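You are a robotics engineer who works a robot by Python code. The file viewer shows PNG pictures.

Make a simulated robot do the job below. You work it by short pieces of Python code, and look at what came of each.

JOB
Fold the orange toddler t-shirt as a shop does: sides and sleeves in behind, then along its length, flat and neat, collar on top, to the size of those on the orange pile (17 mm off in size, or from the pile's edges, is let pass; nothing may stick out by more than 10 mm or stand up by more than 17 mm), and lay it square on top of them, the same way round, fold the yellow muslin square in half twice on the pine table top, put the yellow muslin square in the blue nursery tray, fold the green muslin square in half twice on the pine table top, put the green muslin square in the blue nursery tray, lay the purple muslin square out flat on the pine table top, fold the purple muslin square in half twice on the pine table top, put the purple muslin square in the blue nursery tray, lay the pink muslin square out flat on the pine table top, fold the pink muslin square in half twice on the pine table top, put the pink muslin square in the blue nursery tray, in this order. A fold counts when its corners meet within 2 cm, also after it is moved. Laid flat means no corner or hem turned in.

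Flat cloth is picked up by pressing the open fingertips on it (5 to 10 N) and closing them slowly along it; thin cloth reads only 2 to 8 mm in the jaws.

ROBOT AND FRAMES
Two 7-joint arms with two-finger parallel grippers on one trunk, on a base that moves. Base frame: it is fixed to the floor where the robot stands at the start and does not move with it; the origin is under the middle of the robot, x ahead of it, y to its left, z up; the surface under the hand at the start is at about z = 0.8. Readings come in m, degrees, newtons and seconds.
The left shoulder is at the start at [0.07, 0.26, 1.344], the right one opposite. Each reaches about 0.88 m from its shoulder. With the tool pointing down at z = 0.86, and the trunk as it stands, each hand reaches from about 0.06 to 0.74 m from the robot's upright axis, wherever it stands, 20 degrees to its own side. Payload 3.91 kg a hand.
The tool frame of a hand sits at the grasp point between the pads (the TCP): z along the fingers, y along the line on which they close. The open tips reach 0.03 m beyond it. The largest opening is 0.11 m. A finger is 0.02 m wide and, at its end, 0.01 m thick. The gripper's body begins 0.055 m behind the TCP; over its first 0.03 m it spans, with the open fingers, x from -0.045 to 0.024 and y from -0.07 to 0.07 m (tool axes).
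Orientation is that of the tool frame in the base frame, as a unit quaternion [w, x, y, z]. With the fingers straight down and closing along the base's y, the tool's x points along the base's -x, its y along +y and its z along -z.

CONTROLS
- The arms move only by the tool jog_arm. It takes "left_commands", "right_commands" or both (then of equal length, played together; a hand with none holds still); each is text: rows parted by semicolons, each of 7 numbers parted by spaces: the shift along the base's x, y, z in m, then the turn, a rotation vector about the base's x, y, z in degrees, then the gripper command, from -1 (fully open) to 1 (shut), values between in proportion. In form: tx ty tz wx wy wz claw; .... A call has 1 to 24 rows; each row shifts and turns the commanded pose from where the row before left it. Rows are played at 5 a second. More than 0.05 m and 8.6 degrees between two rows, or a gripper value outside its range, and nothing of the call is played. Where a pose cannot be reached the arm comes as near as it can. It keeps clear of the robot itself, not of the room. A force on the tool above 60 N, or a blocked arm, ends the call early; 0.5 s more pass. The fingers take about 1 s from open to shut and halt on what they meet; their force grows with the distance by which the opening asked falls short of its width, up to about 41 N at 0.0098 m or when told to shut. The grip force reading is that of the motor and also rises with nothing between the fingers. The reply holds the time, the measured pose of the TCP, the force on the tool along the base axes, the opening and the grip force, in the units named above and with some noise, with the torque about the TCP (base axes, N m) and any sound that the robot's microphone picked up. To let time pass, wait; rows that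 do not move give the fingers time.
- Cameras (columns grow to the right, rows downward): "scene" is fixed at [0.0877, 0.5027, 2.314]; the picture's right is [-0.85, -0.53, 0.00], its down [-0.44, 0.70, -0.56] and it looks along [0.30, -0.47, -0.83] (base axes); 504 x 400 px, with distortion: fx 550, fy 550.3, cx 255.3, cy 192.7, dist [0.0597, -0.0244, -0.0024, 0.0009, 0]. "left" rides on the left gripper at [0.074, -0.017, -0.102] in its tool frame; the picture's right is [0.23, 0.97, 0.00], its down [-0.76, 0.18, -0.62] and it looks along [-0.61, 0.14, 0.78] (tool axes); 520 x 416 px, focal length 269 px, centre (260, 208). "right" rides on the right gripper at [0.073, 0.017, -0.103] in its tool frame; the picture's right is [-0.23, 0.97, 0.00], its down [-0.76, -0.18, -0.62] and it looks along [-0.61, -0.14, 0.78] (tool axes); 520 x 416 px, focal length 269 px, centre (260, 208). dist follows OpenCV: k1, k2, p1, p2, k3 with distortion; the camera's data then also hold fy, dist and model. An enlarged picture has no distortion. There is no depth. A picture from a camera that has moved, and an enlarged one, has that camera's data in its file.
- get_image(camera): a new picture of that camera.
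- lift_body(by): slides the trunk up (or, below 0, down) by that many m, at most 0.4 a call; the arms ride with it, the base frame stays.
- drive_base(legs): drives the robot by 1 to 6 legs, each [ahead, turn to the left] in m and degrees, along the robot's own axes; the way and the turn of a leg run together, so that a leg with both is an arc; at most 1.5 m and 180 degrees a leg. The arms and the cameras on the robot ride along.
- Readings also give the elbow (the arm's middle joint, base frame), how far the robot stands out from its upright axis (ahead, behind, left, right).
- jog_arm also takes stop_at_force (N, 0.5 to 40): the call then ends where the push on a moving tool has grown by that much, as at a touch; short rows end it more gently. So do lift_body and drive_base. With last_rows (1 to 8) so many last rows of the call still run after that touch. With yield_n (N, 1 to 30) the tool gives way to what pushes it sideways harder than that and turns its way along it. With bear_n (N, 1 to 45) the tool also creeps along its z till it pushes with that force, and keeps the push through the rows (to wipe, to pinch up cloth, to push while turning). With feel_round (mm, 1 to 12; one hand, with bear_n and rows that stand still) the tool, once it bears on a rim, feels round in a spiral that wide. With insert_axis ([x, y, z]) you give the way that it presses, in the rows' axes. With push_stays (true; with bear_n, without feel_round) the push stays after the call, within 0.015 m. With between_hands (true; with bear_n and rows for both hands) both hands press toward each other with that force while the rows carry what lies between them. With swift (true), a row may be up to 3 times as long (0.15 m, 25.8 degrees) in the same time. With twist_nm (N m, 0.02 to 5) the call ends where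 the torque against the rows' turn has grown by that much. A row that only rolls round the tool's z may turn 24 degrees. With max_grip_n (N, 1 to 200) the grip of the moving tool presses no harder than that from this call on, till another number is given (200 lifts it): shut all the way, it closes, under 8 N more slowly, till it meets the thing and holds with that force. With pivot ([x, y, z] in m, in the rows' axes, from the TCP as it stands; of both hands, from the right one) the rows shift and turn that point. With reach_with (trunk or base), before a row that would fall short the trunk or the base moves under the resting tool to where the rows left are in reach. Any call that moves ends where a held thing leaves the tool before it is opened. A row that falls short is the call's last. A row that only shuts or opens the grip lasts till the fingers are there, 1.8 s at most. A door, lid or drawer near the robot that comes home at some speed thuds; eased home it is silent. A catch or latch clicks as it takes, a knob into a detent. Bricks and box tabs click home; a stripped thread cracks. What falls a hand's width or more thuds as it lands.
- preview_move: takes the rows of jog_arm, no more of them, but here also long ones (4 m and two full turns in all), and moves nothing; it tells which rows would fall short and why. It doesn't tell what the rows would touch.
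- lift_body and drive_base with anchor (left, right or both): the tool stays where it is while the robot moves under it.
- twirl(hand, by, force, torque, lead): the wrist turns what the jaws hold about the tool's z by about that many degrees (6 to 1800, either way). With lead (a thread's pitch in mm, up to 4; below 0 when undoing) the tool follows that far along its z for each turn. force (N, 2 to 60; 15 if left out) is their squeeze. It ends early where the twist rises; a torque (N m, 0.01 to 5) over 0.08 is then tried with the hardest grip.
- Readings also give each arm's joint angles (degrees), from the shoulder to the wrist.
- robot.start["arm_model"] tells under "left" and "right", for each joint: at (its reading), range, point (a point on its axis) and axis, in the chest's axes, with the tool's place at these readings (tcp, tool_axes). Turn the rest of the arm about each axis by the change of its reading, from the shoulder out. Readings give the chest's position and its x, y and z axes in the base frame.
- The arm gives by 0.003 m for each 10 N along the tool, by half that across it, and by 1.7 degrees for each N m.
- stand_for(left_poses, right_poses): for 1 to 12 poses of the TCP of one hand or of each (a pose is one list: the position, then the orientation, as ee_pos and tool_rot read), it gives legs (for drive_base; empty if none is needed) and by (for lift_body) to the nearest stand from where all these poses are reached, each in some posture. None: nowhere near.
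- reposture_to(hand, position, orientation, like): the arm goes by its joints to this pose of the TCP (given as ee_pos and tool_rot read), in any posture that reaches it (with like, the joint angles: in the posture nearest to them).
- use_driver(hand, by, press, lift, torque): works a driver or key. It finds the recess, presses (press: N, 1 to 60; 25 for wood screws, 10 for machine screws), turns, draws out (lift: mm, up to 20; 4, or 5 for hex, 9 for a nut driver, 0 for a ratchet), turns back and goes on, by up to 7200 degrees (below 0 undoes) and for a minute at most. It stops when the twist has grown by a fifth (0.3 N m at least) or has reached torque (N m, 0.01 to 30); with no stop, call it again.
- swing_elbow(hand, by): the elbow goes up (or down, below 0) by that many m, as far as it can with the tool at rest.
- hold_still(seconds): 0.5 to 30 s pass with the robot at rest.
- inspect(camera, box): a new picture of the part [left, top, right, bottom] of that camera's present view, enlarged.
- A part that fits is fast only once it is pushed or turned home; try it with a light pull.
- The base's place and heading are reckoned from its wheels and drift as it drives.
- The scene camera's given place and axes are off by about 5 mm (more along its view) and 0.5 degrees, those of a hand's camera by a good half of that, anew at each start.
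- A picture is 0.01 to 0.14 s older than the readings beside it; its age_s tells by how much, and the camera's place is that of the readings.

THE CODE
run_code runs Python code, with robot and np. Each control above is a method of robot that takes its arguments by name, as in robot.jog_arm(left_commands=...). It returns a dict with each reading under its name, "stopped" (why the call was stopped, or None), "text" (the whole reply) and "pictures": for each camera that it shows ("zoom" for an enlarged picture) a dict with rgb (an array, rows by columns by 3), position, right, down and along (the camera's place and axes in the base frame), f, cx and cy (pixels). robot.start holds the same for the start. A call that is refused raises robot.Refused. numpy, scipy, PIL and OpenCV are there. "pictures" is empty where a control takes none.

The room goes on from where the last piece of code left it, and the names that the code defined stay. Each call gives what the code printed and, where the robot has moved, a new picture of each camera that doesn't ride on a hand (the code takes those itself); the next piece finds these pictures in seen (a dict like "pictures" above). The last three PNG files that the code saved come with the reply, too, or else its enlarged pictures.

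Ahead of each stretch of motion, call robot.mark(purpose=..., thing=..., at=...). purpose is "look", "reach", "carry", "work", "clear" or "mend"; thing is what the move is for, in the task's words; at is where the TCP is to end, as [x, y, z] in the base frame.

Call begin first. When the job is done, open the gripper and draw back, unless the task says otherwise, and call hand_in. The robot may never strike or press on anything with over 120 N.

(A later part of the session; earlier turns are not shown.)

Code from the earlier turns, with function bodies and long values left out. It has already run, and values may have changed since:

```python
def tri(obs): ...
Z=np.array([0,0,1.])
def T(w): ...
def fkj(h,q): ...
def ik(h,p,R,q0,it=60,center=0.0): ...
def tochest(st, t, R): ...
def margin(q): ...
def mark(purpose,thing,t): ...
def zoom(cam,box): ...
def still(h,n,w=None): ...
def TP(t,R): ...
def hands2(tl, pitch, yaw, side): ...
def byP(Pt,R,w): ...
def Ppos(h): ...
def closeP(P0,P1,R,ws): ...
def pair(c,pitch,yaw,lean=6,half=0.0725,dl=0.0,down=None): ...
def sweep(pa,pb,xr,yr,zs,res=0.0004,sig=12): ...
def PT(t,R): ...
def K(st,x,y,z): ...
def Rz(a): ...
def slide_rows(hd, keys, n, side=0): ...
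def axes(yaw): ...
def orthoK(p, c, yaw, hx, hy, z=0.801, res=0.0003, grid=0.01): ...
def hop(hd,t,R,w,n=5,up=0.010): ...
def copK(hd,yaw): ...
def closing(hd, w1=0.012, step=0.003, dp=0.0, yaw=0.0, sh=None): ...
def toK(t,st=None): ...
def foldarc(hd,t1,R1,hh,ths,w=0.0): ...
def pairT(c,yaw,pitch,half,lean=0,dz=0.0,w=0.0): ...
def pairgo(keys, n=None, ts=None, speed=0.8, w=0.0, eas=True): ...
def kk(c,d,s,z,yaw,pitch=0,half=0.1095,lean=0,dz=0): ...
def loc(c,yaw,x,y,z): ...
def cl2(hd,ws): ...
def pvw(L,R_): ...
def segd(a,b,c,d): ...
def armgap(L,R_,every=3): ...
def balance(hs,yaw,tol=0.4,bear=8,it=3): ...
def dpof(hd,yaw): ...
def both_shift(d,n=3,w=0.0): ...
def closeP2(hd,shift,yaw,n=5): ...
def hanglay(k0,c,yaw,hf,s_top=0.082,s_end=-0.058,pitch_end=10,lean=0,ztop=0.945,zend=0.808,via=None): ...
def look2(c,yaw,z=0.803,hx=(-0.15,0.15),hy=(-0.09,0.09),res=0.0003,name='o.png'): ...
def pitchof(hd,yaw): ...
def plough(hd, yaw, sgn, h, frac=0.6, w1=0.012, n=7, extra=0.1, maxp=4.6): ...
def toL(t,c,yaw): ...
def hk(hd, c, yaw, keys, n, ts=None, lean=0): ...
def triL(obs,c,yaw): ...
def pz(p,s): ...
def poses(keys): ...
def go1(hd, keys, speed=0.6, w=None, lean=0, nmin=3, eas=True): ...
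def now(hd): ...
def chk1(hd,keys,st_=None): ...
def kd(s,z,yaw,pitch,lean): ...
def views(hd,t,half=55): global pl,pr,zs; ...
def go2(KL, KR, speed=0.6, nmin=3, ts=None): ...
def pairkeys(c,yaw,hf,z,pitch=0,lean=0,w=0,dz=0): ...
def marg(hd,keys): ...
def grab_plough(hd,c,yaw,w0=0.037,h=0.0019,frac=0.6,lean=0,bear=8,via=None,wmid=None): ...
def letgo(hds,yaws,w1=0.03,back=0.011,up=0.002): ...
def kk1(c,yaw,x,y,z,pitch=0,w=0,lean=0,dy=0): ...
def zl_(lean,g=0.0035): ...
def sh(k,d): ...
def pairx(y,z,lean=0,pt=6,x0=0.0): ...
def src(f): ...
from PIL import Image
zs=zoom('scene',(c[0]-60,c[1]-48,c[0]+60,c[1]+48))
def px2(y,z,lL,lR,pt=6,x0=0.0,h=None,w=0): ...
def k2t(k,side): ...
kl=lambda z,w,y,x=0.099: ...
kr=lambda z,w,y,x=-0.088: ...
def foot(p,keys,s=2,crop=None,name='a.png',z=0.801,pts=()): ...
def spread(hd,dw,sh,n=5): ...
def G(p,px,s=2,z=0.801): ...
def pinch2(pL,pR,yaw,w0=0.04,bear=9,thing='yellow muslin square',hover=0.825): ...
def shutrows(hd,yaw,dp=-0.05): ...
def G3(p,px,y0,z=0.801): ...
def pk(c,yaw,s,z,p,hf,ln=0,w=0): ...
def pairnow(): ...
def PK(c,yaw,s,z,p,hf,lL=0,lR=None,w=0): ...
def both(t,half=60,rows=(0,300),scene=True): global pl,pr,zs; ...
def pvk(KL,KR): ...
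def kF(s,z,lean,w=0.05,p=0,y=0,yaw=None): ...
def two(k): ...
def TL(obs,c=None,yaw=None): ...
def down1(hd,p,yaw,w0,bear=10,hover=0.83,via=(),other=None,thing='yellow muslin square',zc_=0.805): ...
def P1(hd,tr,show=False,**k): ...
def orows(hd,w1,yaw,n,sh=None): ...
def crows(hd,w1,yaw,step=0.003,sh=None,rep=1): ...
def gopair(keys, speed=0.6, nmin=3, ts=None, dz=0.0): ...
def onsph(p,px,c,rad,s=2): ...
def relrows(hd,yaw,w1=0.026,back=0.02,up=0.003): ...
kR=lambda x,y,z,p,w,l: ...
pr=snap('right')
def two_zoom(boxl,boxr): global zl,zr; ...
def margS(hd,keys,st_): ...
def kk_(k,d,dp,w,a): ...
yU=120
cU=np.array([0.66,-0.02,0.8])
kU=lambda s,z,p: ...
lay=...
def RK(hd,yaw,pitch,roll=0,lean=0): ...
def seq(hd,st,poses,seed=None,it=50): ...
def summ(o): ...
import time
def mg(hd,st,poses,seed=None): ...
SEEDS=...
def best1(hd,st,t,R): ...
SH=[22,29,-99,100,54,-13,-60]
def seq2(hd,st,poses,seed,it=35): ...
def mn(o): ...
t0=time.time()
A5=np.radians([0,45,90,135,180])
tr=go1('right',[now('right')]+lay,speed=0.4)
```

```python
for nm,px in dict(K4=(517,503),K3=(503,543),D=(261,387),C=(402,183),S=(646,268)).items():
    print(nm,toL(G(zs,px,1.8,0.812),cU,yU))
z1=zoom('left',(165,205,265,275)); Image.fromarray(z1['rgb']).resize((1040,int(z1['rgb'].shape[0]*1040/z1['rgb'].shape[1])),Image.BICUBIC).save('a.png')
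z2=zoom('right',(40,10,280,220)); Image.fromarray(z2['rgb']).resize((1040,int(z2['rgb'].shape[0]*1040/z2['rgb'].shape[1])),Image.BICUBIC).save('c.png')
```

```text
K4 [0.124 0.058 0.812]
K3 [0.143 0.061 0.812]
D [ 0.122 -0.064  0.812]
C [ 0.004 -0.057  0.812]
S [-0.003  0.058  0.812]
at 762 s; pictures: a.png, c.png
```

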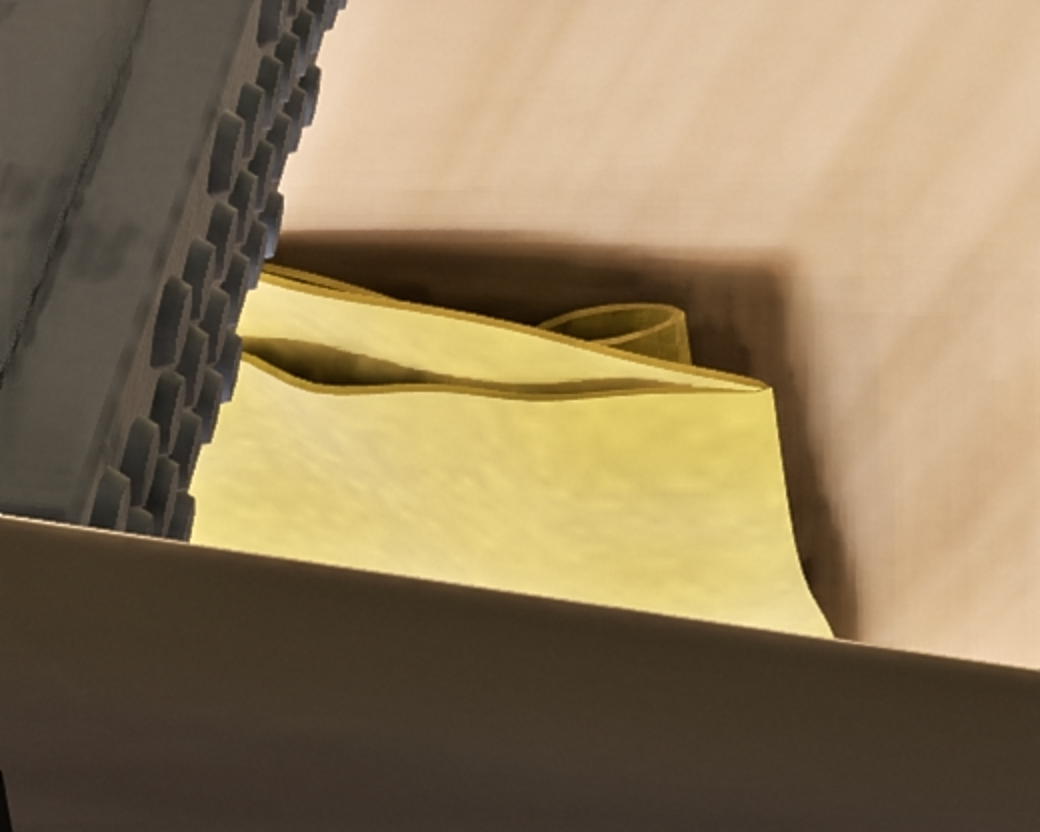

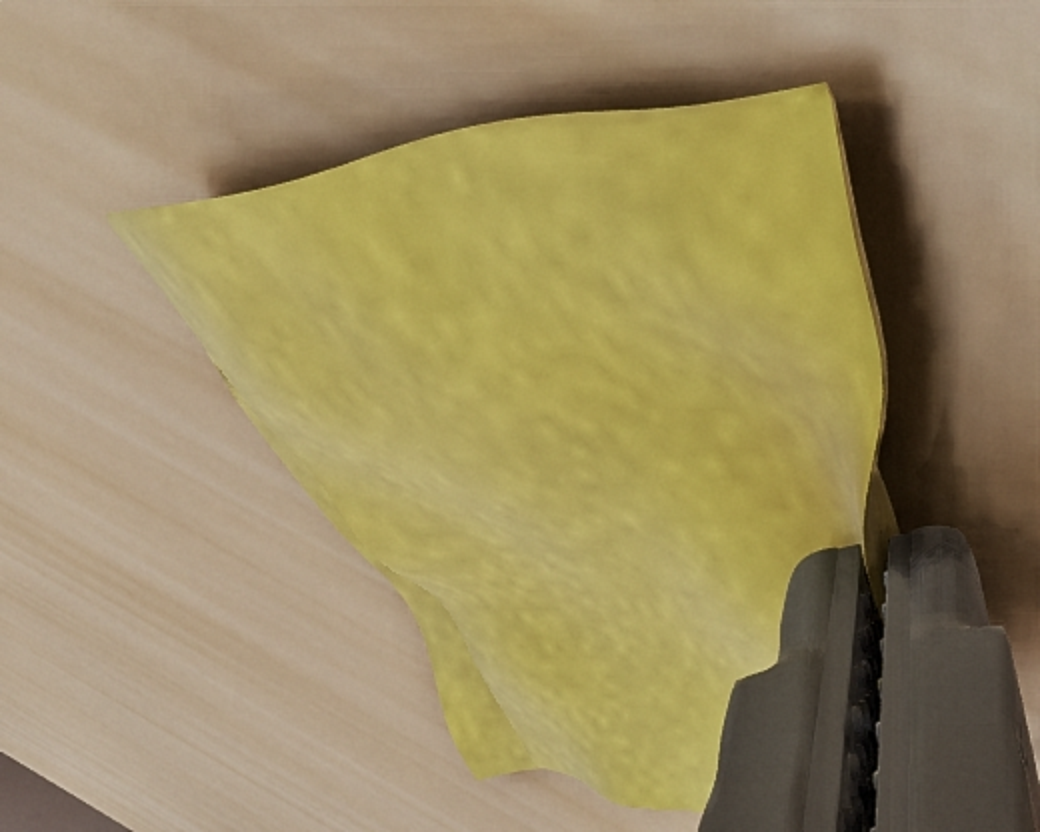

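```python
mark('mend','yellow muslin square',loc(cU,yU,0.1,-0.05,0.86))
rl=relrows('right',yU,w1=0.024,back=0.018,up=0.004); P1('right',rl)
k0=now('right')
kD=lambda s,y,z,p,w: (*loc(cU,yU,s,y,z),yU,p,w,0)
P1('right',go1('right',[k0,kD(-0.005,-0.005,0.845,18,0.03),kD(0.05,-0.035,0.865,5,0.032),kD(0.098,-0.05,0.85,0,0.032)],speed=0.6))
both((0.62,0.04,0.81),half=60,rows=(0,330))
foot(pr,[kD(0.098,-0.05,0.8,0,0.032)],crop=(0,0,520,330),name='c.png',z=0.815);
```

```text
at 765 s; pictures: scene, a.png, b.png, c.png
```

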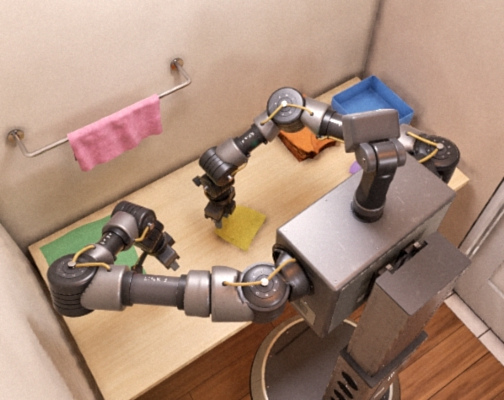

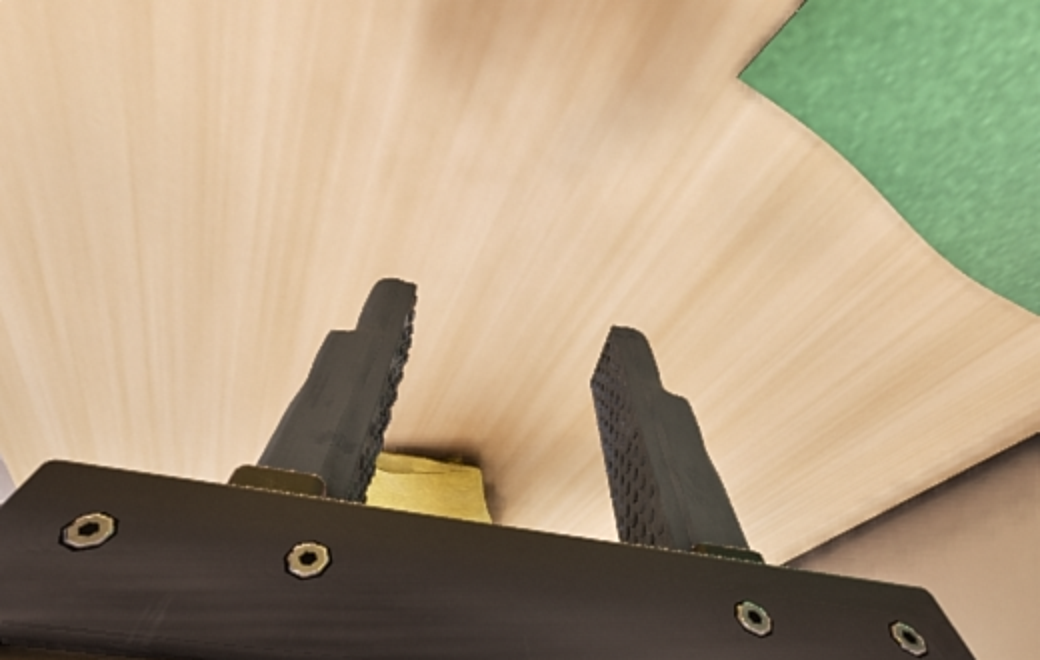

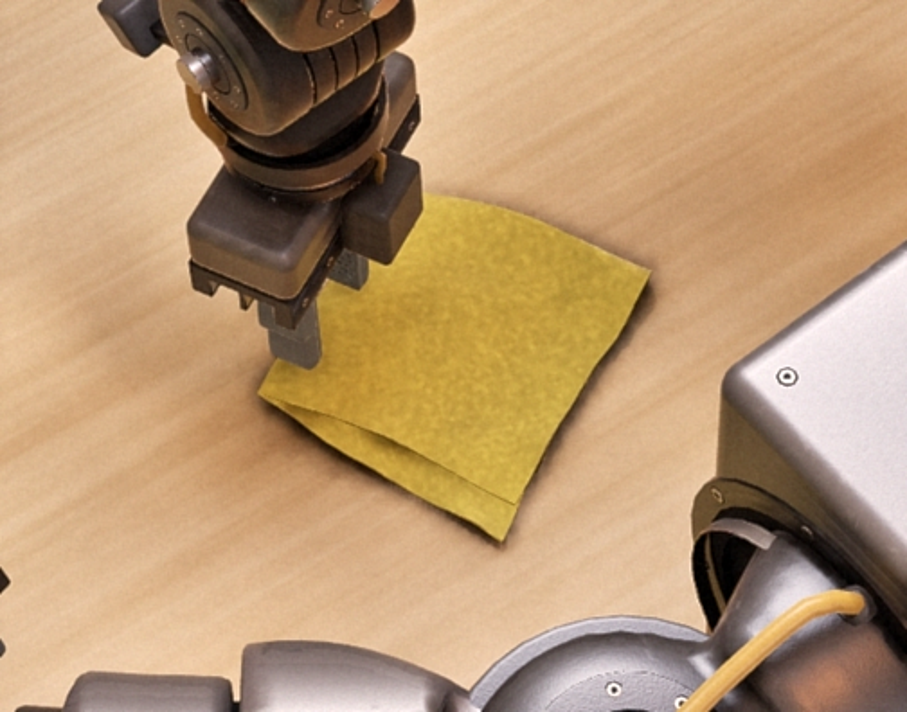

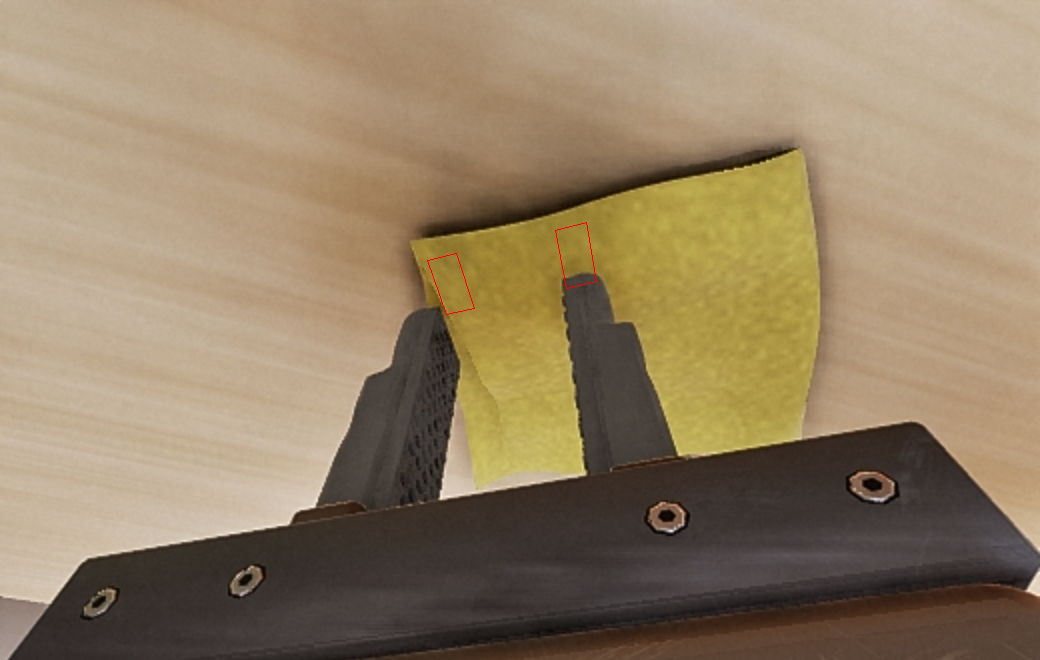

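```python
mark('mend','yellow muslin square',loc(cU,yU,0.096,-0.052,0.835))
P1('right',go1('right',[now('right'),kD(0.096,-0.052,0.83,0,0.032),kD(0.096,-0.052,0.808,0,0.032)],speed=0.5))
P1('right',still('right',3),bear_n=7); balance(['right'],yU,bear=7,it=1)
print(np.round(now('right'),4))
r=P1('right',crows('right',0,yU),bear_n=7,show=True)
P1('right',go1('right',[now('right'),kD(0.093,-0.052,0.825,2,0),kD(0.08,-0.052,0.85,6,0)],speed=0.35),show=True)
both((0.62,0.04,0.81),half=60,rows=(0,330))
```

```text
{'right': (array([0.002, 0.002]), 8.7)}
[  0.658   0.089   0.805 119.845  -0.223   0.032   0.126]
t=769.7 stance [ 0.193 -0.035  4.701  1.271]
  l p [0.599 0.306 0.93 ] z [ 0.04 -0.18 -0.98] x [-0.21  0.96 -0.18] w 0.0505 g 0.0 F [ 0.9 -0.5 -0.2] q [  95   53 -116  119  -59   -5   71] elb [0.47 0.53 1.28]
  r p [0.657 0.089 0.834] z [-0.  0. -1.] x [0.87 0.5  0.  ] w 0.0015 g 41.3 F [-1.6 -0.1  8.7] q [  82  -18 -120   66  -61    5  -28] elb [ 0.62 -0.12  1.21]
t=771.6 stance [ 0.193 -0.034  4.706  1.271]
  l p [0.599 0.306 0.929] z [ 0.04 -0.18 -0.98] x [-0.21  0.96 -0.18] w 0.0505 g 0.1 F [ 0.7 -0.4 -0.2] q [  95   53 -116  119  -59   -5   71] elb [0.47 0.53 1.28]
  r p [0.667 0.071 0.877] z [-0.05  0.09 -1.  ] x [0.87 0.5  0.  ] w 0.0015 g 41.0 F [-0.4  0.2 -0.3] q [  87  -10 -115   75  -61    5  -28] elb [ 0.64 -0.16  1.24]
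at 772 s; pictures: scene, a.png, c.png, b.png
```

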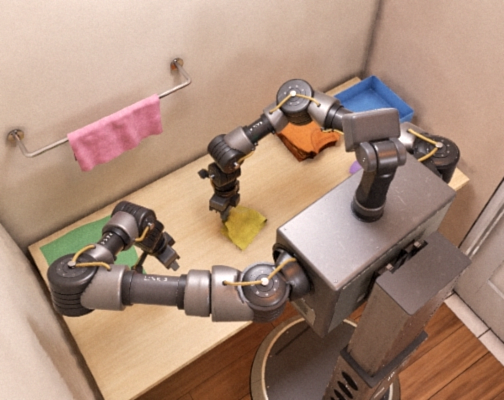

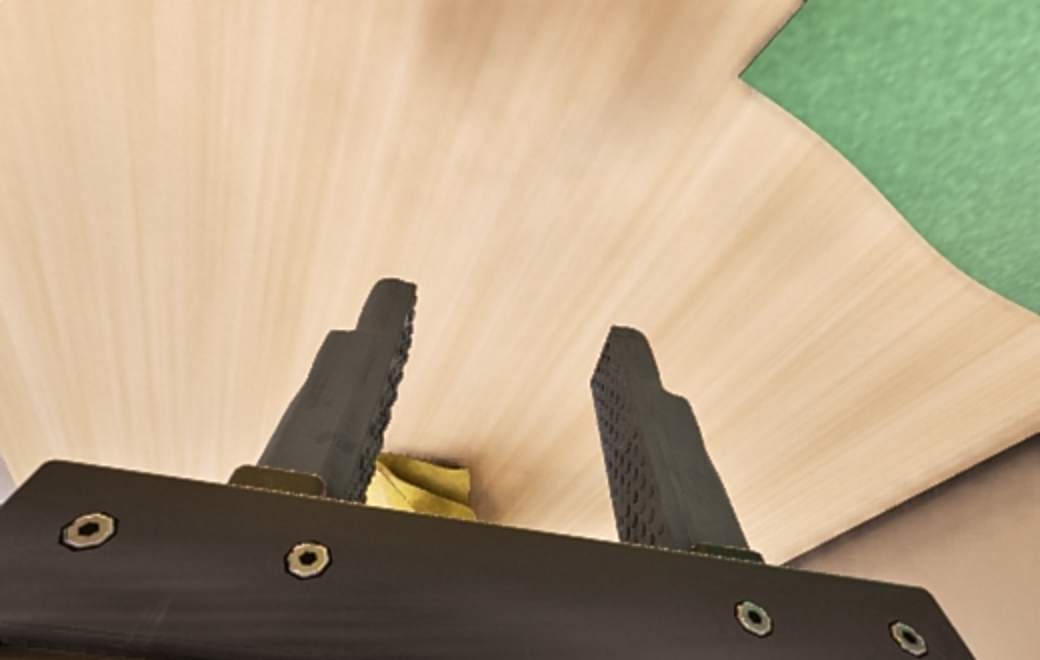

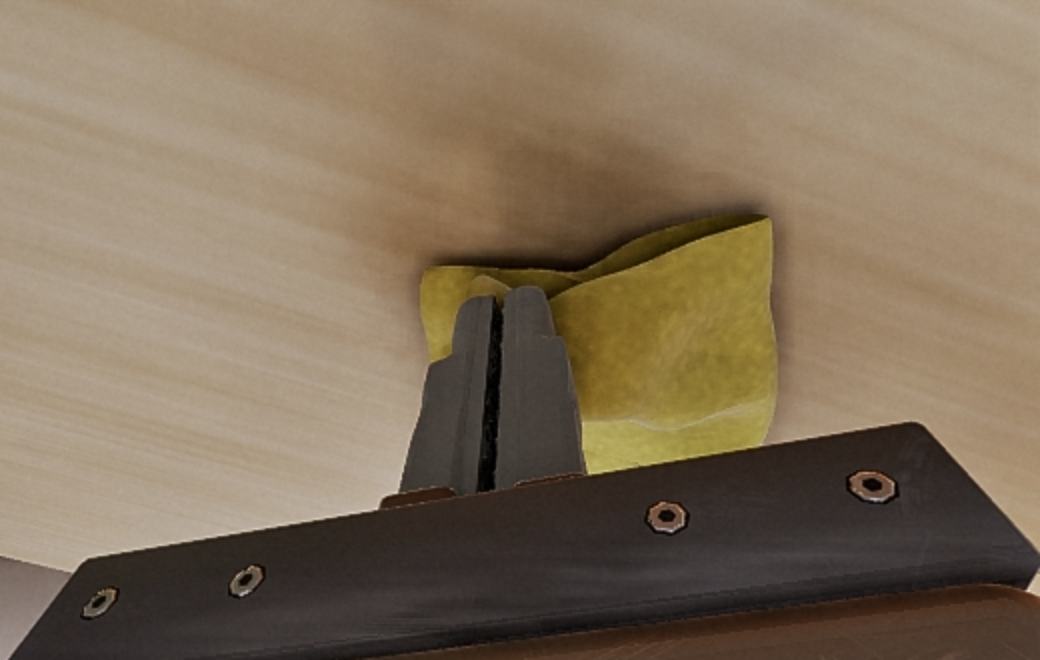

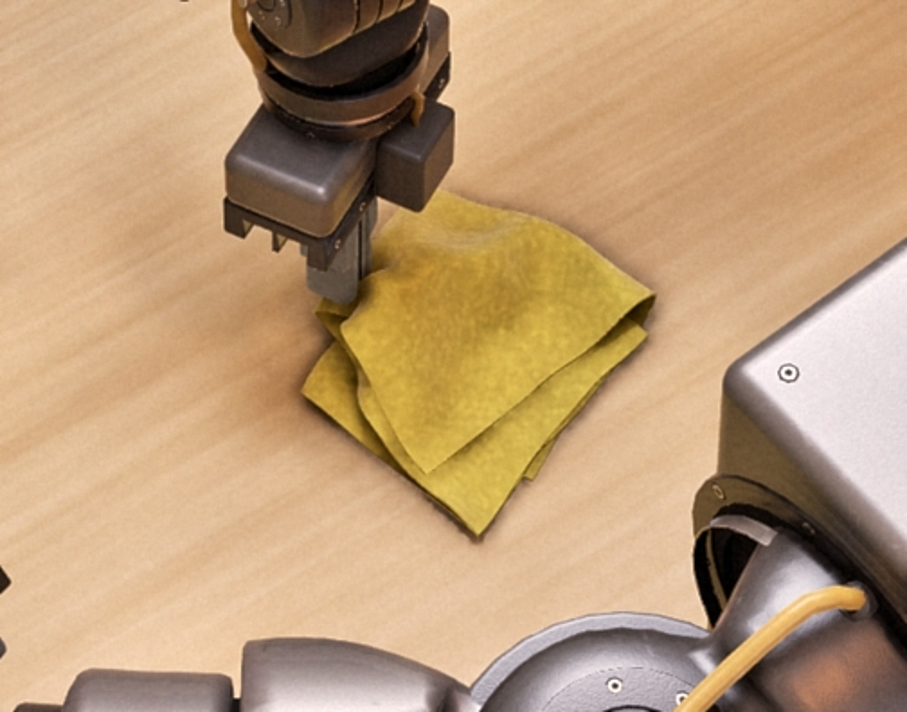

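```python
mark('mend','yellow muslin square',loc(cU,yU,-0.1,-0.05,0.86))
ks=[kD(0.045,-0.05,0.892,12,0),kD(0.0,-0.045,0.915,20,0),kD(-0.05,-0.045,0.905,26,0),kD(-0.09,-0.047,0.87,30,0)]
print(marg('right',ks+[kD(-0.135,-0.05,0.815,30,0)]))
P1('right',go1('right',[now('right')]+ks,speed=0.4),show=True)
both((0.65,0.0,0.81),half=70,rows=(0,330))
```

```text
([20, 23, 24, 24, 24], [-32, -38, -49, -60, -73])
t=775.9 stance [ 0.193 -0.035  4.706  1.271]
  l p [0.599 0.306 0.929] z [ 0.04 -0.18 -0.98] x [-0.21  0.96 -0.18] w 0.0505 g 0.1 F [ 0.7 -0.3 -0.1] q [  95   53 -116  119  -59   -5   71] elb [0.47 0.53 1.28]
  r p [ 0.752 -0.087  0.896] z [-0.25  0.43 -0.87] x [0.86 0.51 0.  ] w 0.0015 g 40.9 F [-0.4  0.2 -0.4] q [  85   19 -111   74  -50   27  -56] elb [ 0.65 -0.36  1.23]
at 776 s; pictures: scene, a.png, c.png, b.png
```

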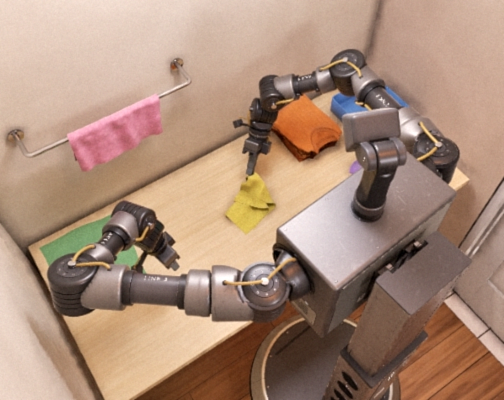

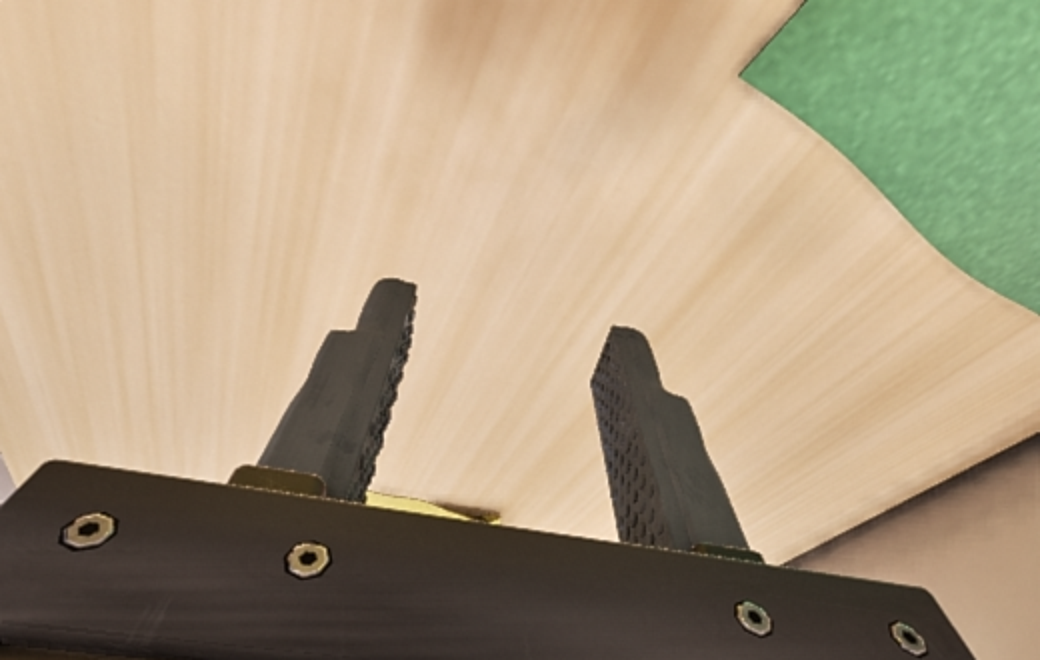

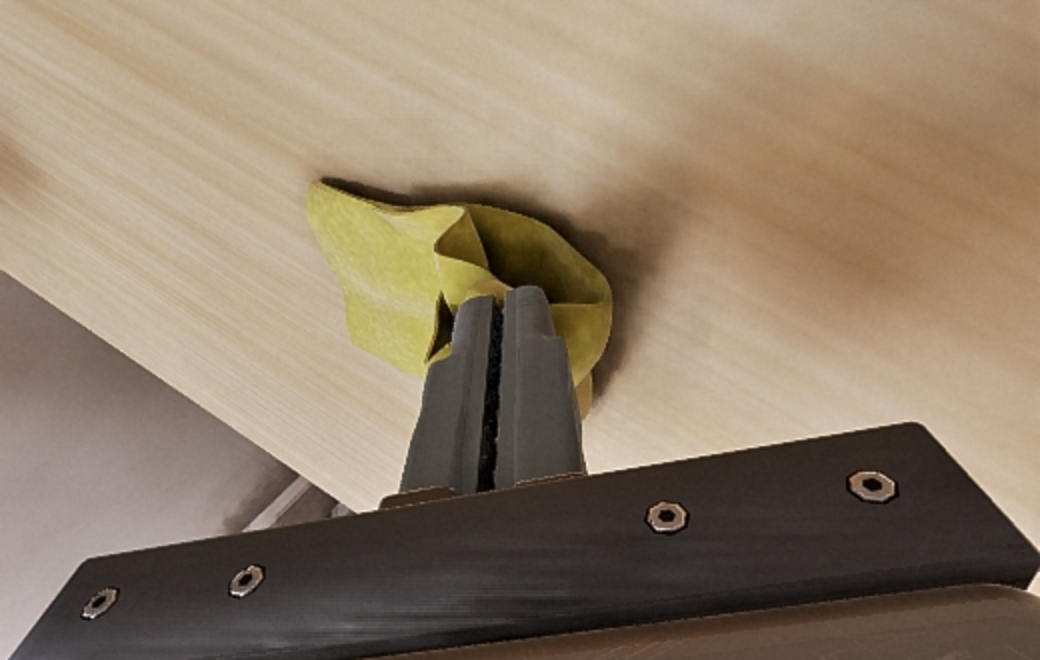

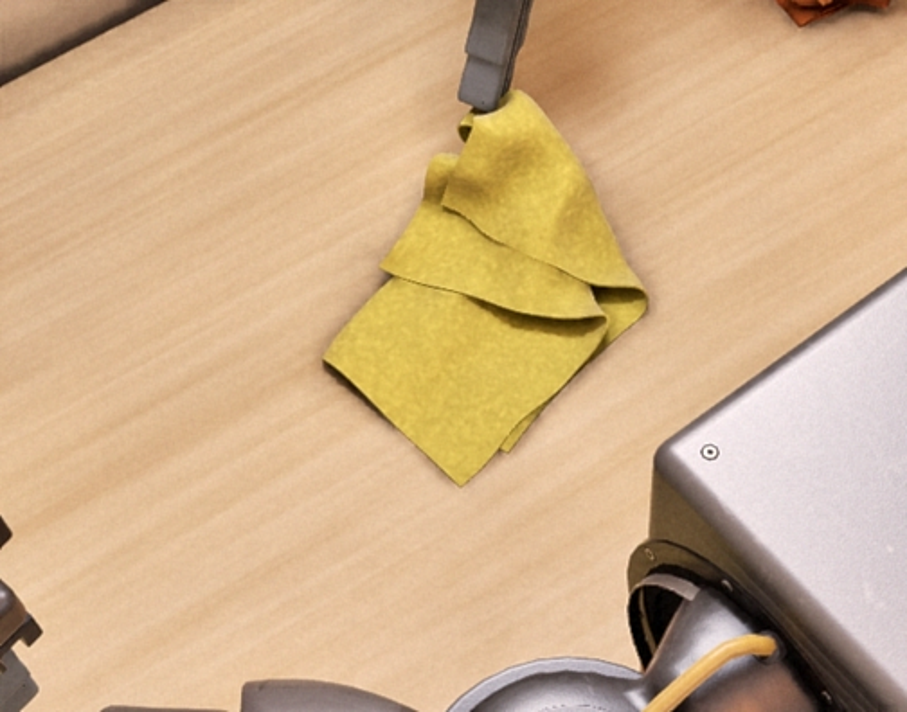

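```python
for nm,px,z_ in (('K2',(461,487),0.803),('K3',(380,268),0.81),('K4',(443,205),0.83),('K1',(508,453),0.801),('F',(605,318),0.81),('D1',(323,358),0.805)):
    print(nm,G(zs,px,1.8,z_).round(3))
mark('mend','yellow muslin square',loc(cU,yU,-0.13,-0.04,0.85))
P1('right',go1('right',[now('right'),kD(-0.115,-0.042,0.84,30,0),kD(-0.13,-0.038,0.818,30,0)],speed=0.4))
P1('right',relrows('right',yU,w1=0.024,back=0.012,up=0.006))
P1('right',go1('right',[now('right'),kD(-0.135,-0.04,0.86,22,0.03),(0.72,-0.03,0.895,135,5,0.03,0)],speed=0.6),show=True)
both((0.65,0.0,0.81),half=70,rows=(0,330))
```

```text
K2 [0.592 0.038 0.803]
K3 [0.719 0.003 0.81 ]
K4 [ 0.722 -0.038  0.83 ]
K1 [0.596 0.007 0.801]
F [ 0.63  -0.075  0.81 ]
D1 [0.693 0.055 0.805]
t=780.7 stance [ 0.193 -0.035  4.706  1.271]
  l p [0.599 0.305 0.93 ] z [ 0.04 -0.18 -0.98] x [-0.21  0.96 -0.18] w 0.0505 g 0.0 F [ 0.7 -0.3  0. ] q [  95   53 -116  119  -59   -5   71] elb [0.47 0.53 1.28]
  r p [ 0.722 -0.032  0.924] z [-0.06  0.06 -1.  ] x [ 0.71  0.7  -0.  ] w 0.0295 g 0.1 F [-0.   0.3 -0.2] q [  95    3 -117   83  -60   12  -49] elb [ 0.66 -0.25  1.29]
at 781 s; pictures: scene, a.png, c.png, b.png
```

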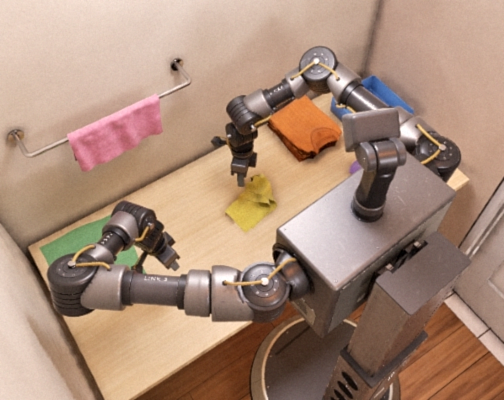

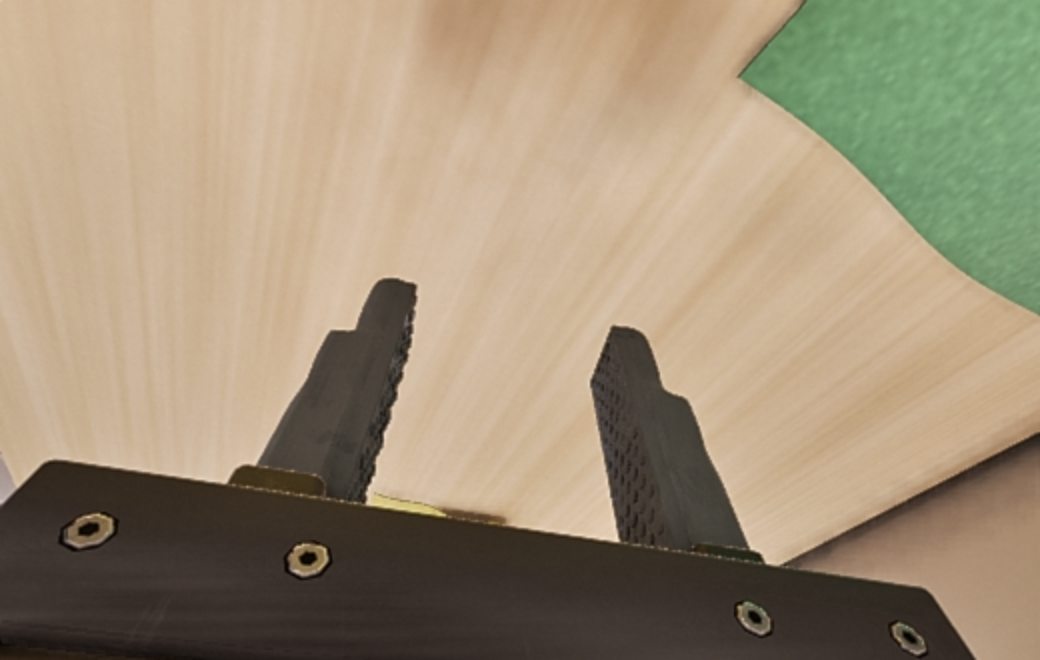

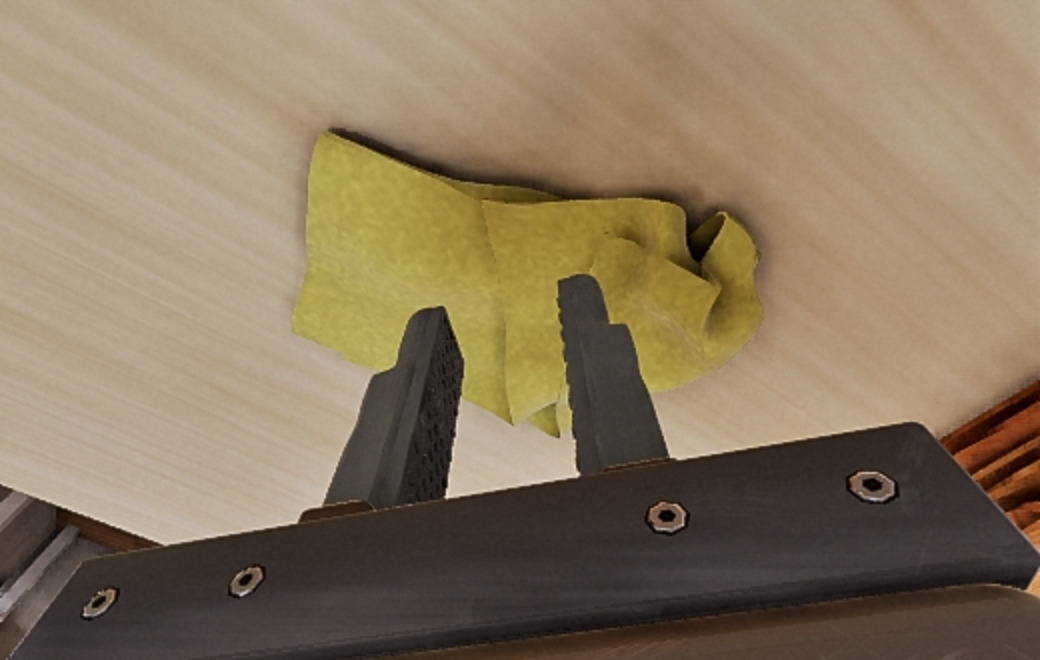

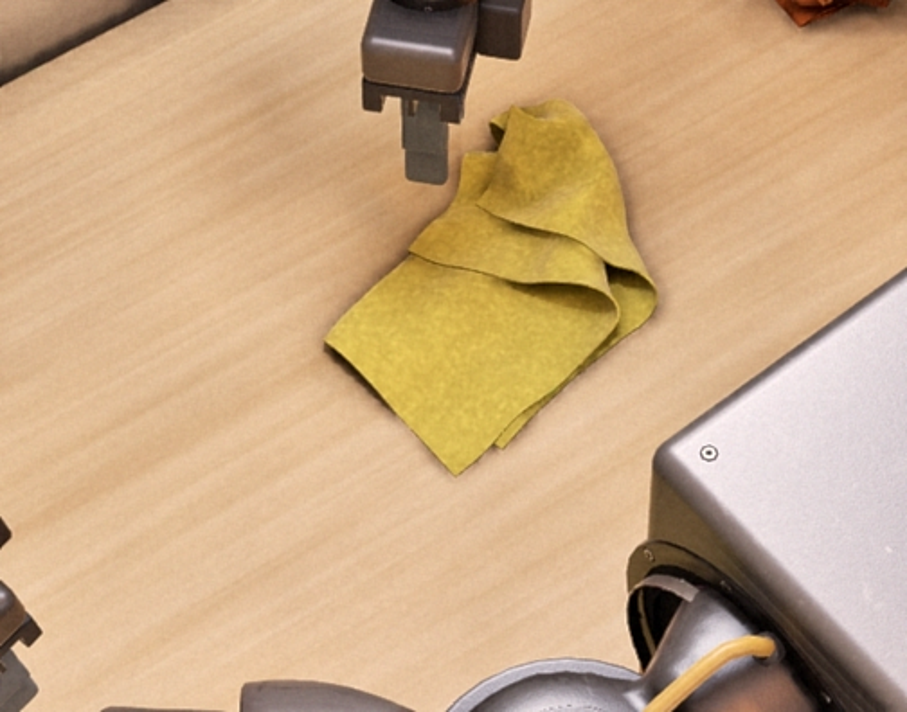

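```python
def T3(obs):
    X,e=tri([(p,*pz(px,s)) for p,px,s in obs]); return T(X).round(4),np.round(e,4)
for nm,a_,b_ in (('K3',(482,200),(409,252)),('K2',(291,331),(456,475)),('D1',(326,129),(325,343)),('K4',(604,233),(476,204))):
    print(nm,T3([(pr,a_,2),(zs,b_,1.8)]), G(pr,a_,2,0.803).round(4), G(zs,b_,1.8,0.803).round(4))
print('K3 edges',G(pr,(505,330),2,0.812).round(3),G(pr,(580,202),2,0.812).round(3))
print('K2 edges',G(zs,(560,372),1.8,0.805).round(3),G(zs,(385,402),1.8,0.805).round(3))
```

```text
K3 (array([ 0.717, -0.012,  0.815]), array([0.001, 0.001])) [ 0.713 -0.011  0.803] [ 0.723 -0.017  0.803]
K2 (array([0.602, 0.037, 0.799]), array([0.002, 0.002])) [0.606 0.038 0.803] [0.599 0.036 0.803]
D1 (array([0.702, 0.05 , 0.803]), array([0.002, 0.002])) [0.703 0.052 0.803] [0.701 0.049 0.803]
K4 (array([ 0.729, -0.061,  0.803]), array([0.001, 0.001])) [ 0.729 -0.06   0.803] [ 0.729 -0.062  0.803]
K3 edges [ 0.672 -0.047  0.812] [ 0.736 -0.043  0.812]
K2 edges [ 0.619 -0.04   0.805] [0.653 0.043 0.805]
at 781 s; pictures: none, as the robot has not moved
```

```python
K3=np.array([0.717,-0.012,0]); p3=loc(K3,125,-0.02,0.012,0)
mark('mend','yellow muslin square',p3+Z*0.835)
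P1('right',go1('right',[now('right'),(*p3[:2],0.84,125,0,0.028,0),(*p3[:2],0.807,125,0,0.028,0)],speed=0.5))
P1('right',still('right',3),bear_n=8); balance(['right'],125,bear=8,it=2)
print(np.round(now('right'),4))
r=P1('right',crows('right',0,125),bear_n=8,show=True)
P1('right',go1('right',[now('right'),(*p3[:2],0.825,125,0,0,0),(0.685,-0.045,0.855,115,0,0,0)],speed=0.35),show=True)
both((0.65,0.0,0.81),half=70,rows=(0,330))
```

```text
right cop -0.0209 dp -0.65
right cop -0.0163 dp -0.53
{'right': (array([-0.002,  0.005]), 10.1)}
[  0.719  -0.035   0.804 125.018  -1.413   0.028  -0.324]
t=792.2 stance [ 0.192 -0.034  4.706  1.271]
  l p [0.599 0.306 0.93 ] z [ 0.04 -0.18 -0.98] x [-0.21  0.96 -0.18] w 0.0505 g 0.1 F [ 0.7 -0.3 -0.2] q [  95   53 -116  119  -59   -5   71] elb [0.47 0.53 1.28]
  r p [ 0.718 -0.034  0.834] z [ 0.02 -0.02 -1.  ] x [0.82 0.57 0.01] w 0.0013 g 1.6 F [-0.1  0.4  7.6] q [  85   -1 -121   76  -59    1  -41] elb [ 0.65 -0.22  1.22]
t=794.2 stance [ 0.193 -0.035  4.706  1.271]
  l p [0.599 0.306 0.93 ] z [ 0.04 -0.18 -0.98] x [-0.21  0.96 -0.18] w 0.0505 g 0.1 F [ 0.6 -0.4 -0.1] q [  95   53 -116  119  -59   -5   71] elb [0.47 0.53 1.28]
  r p [ 0.685 -0.045  0.882] z [-0.  0. -1.] x [0.9  0.43 0.  ] w 0.0008 g 0.1 F [-0.2  0.  -0.3] q [  89    4 -115   90  -65   -2  -24] elb [ 0.66 -0.26  1.25]
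at 794 s; pictures: scene, a.png, c.png, b.png
```

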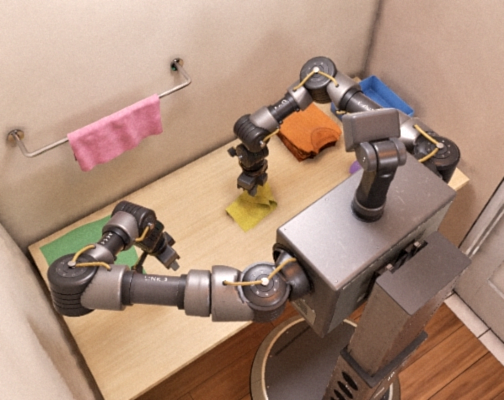

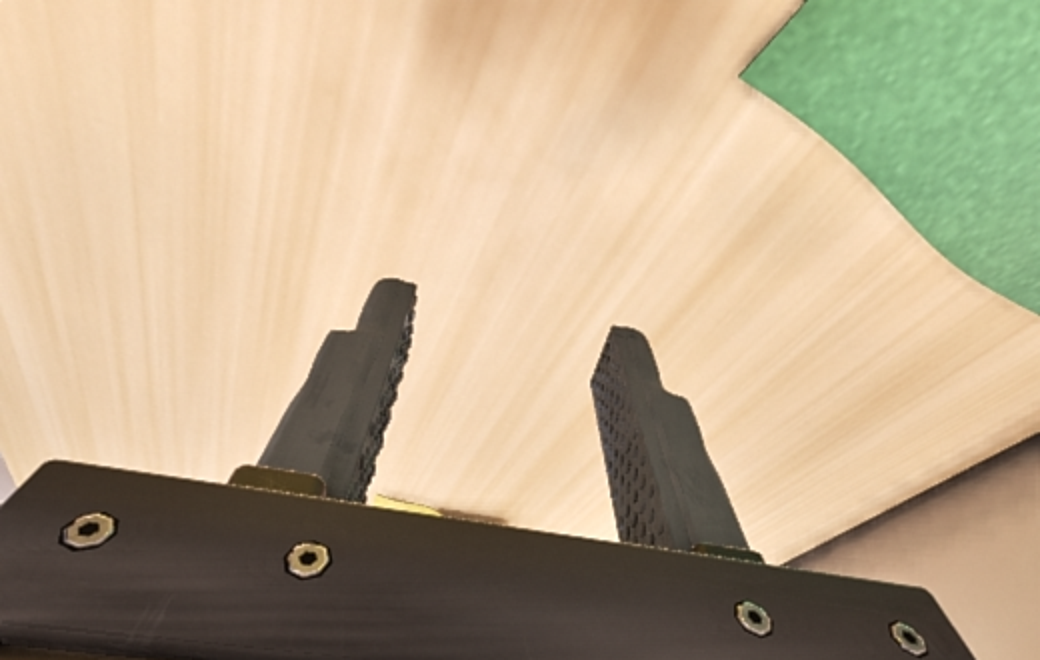

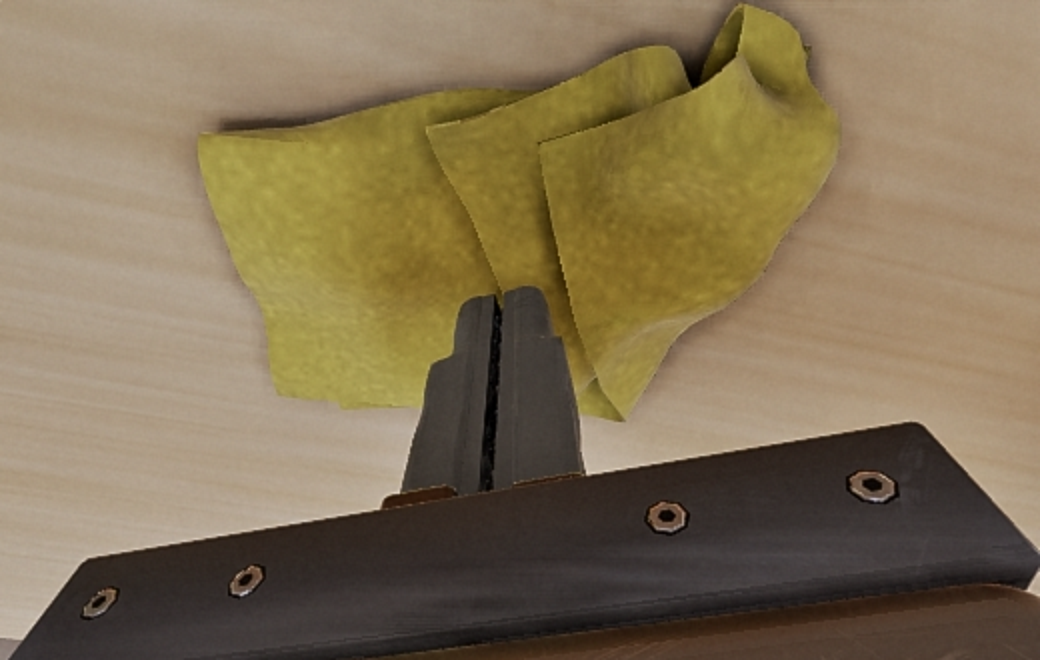

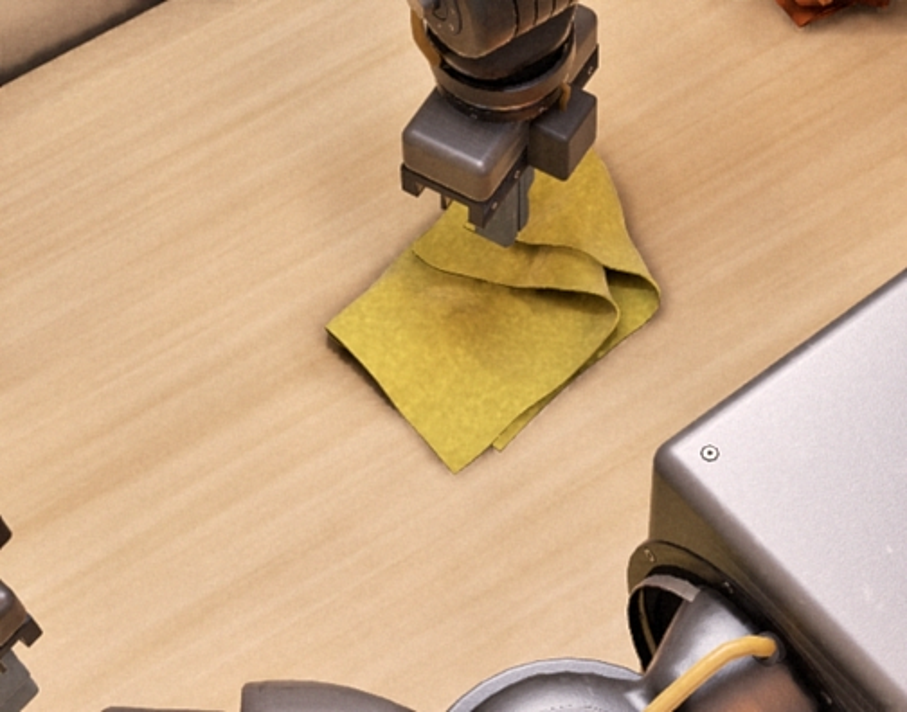

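```python
print('K3',T3([(pr,(426,128),2),(zs,(413,251),1.8)]),G(pr,(426,128),2,0.803).round(4))
for z_ in (0.805,0.812):
    print(z_,'K3',G(pr,(426,128),2,z_).round(3),'e',G(pr,(470,220),2,z_).round(3),G(pr,(497,283),2,z_).round(3),'K4',G(pr,(540,142),2,z_).round(3),'e',G(pr,(553,230),2,z_).round(3),G(pr,(572,315),2,z_).round(3))
print(T3([(pr,(277,396),2),(zs,(455,474),1.8)]))
```

```text
K3 (array([ 0.72 , -0.015,  0.81 ]), array([0.002, 0.002])) [ 0.719 -0.012  0.803]
0.805 K3 [ 0.719 -0.013  0.805] e [ 0.695 -0.03   0.805] [ 0.676 -0.042  0.805] K4 [ 0.723 -0.047  0.805] e [ 0.698 -0.057  0.805] [ 0.669 -0.072  0.805]
0.812 K3 [ 0.721 -0.013  0.812] e [ 0.698 -0.03   0.812] [ 0.679 -0.042  0.812] K4 [ 0.724 -0.046  0.812] e [ 0.7   -0.056  0.812] [ 0.672 -0.07   0.812]
(array([0.602, 0.037, 0.8  ]), array([0.002, 0.002]))
at 794 s; pictures: none, as the robot has not moved
```

```python
K3=np.array([0.720,-0.014,0]); y3=214; p3=loc(K3,y3,0.026,0.008,0)
ks=[(0.695,-0.04,0.85,170,0,0.034,0),(*p3[:2],0.828,y3,0,0.034,0),(*p3[:2],0.807,y3,0,0.034,0)]
print(marg('right',ks))
mark('mend','yellow muslin square',p3+Z*0.835)
P1('right',go1('right',[now('right')]+ks,speed=0.7))
P1('right',still('right',3),bear_n=8); balance(['right'],y3,bear=8,it=2)
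print(np.round(now('right'),4))
both((0.65,0.0,0.81),half=70,rows=(0,330))
```

```text
([17, 19, 20], [-82, -128, -130])
{'right': (array([-0.001,  0.004]), 10.1)}
[   0.703   -0.036    0.803 -146.022   -0.133    0.034    0.337]
at 802 s; pictures: scene, a.png, c.png, b.png
```

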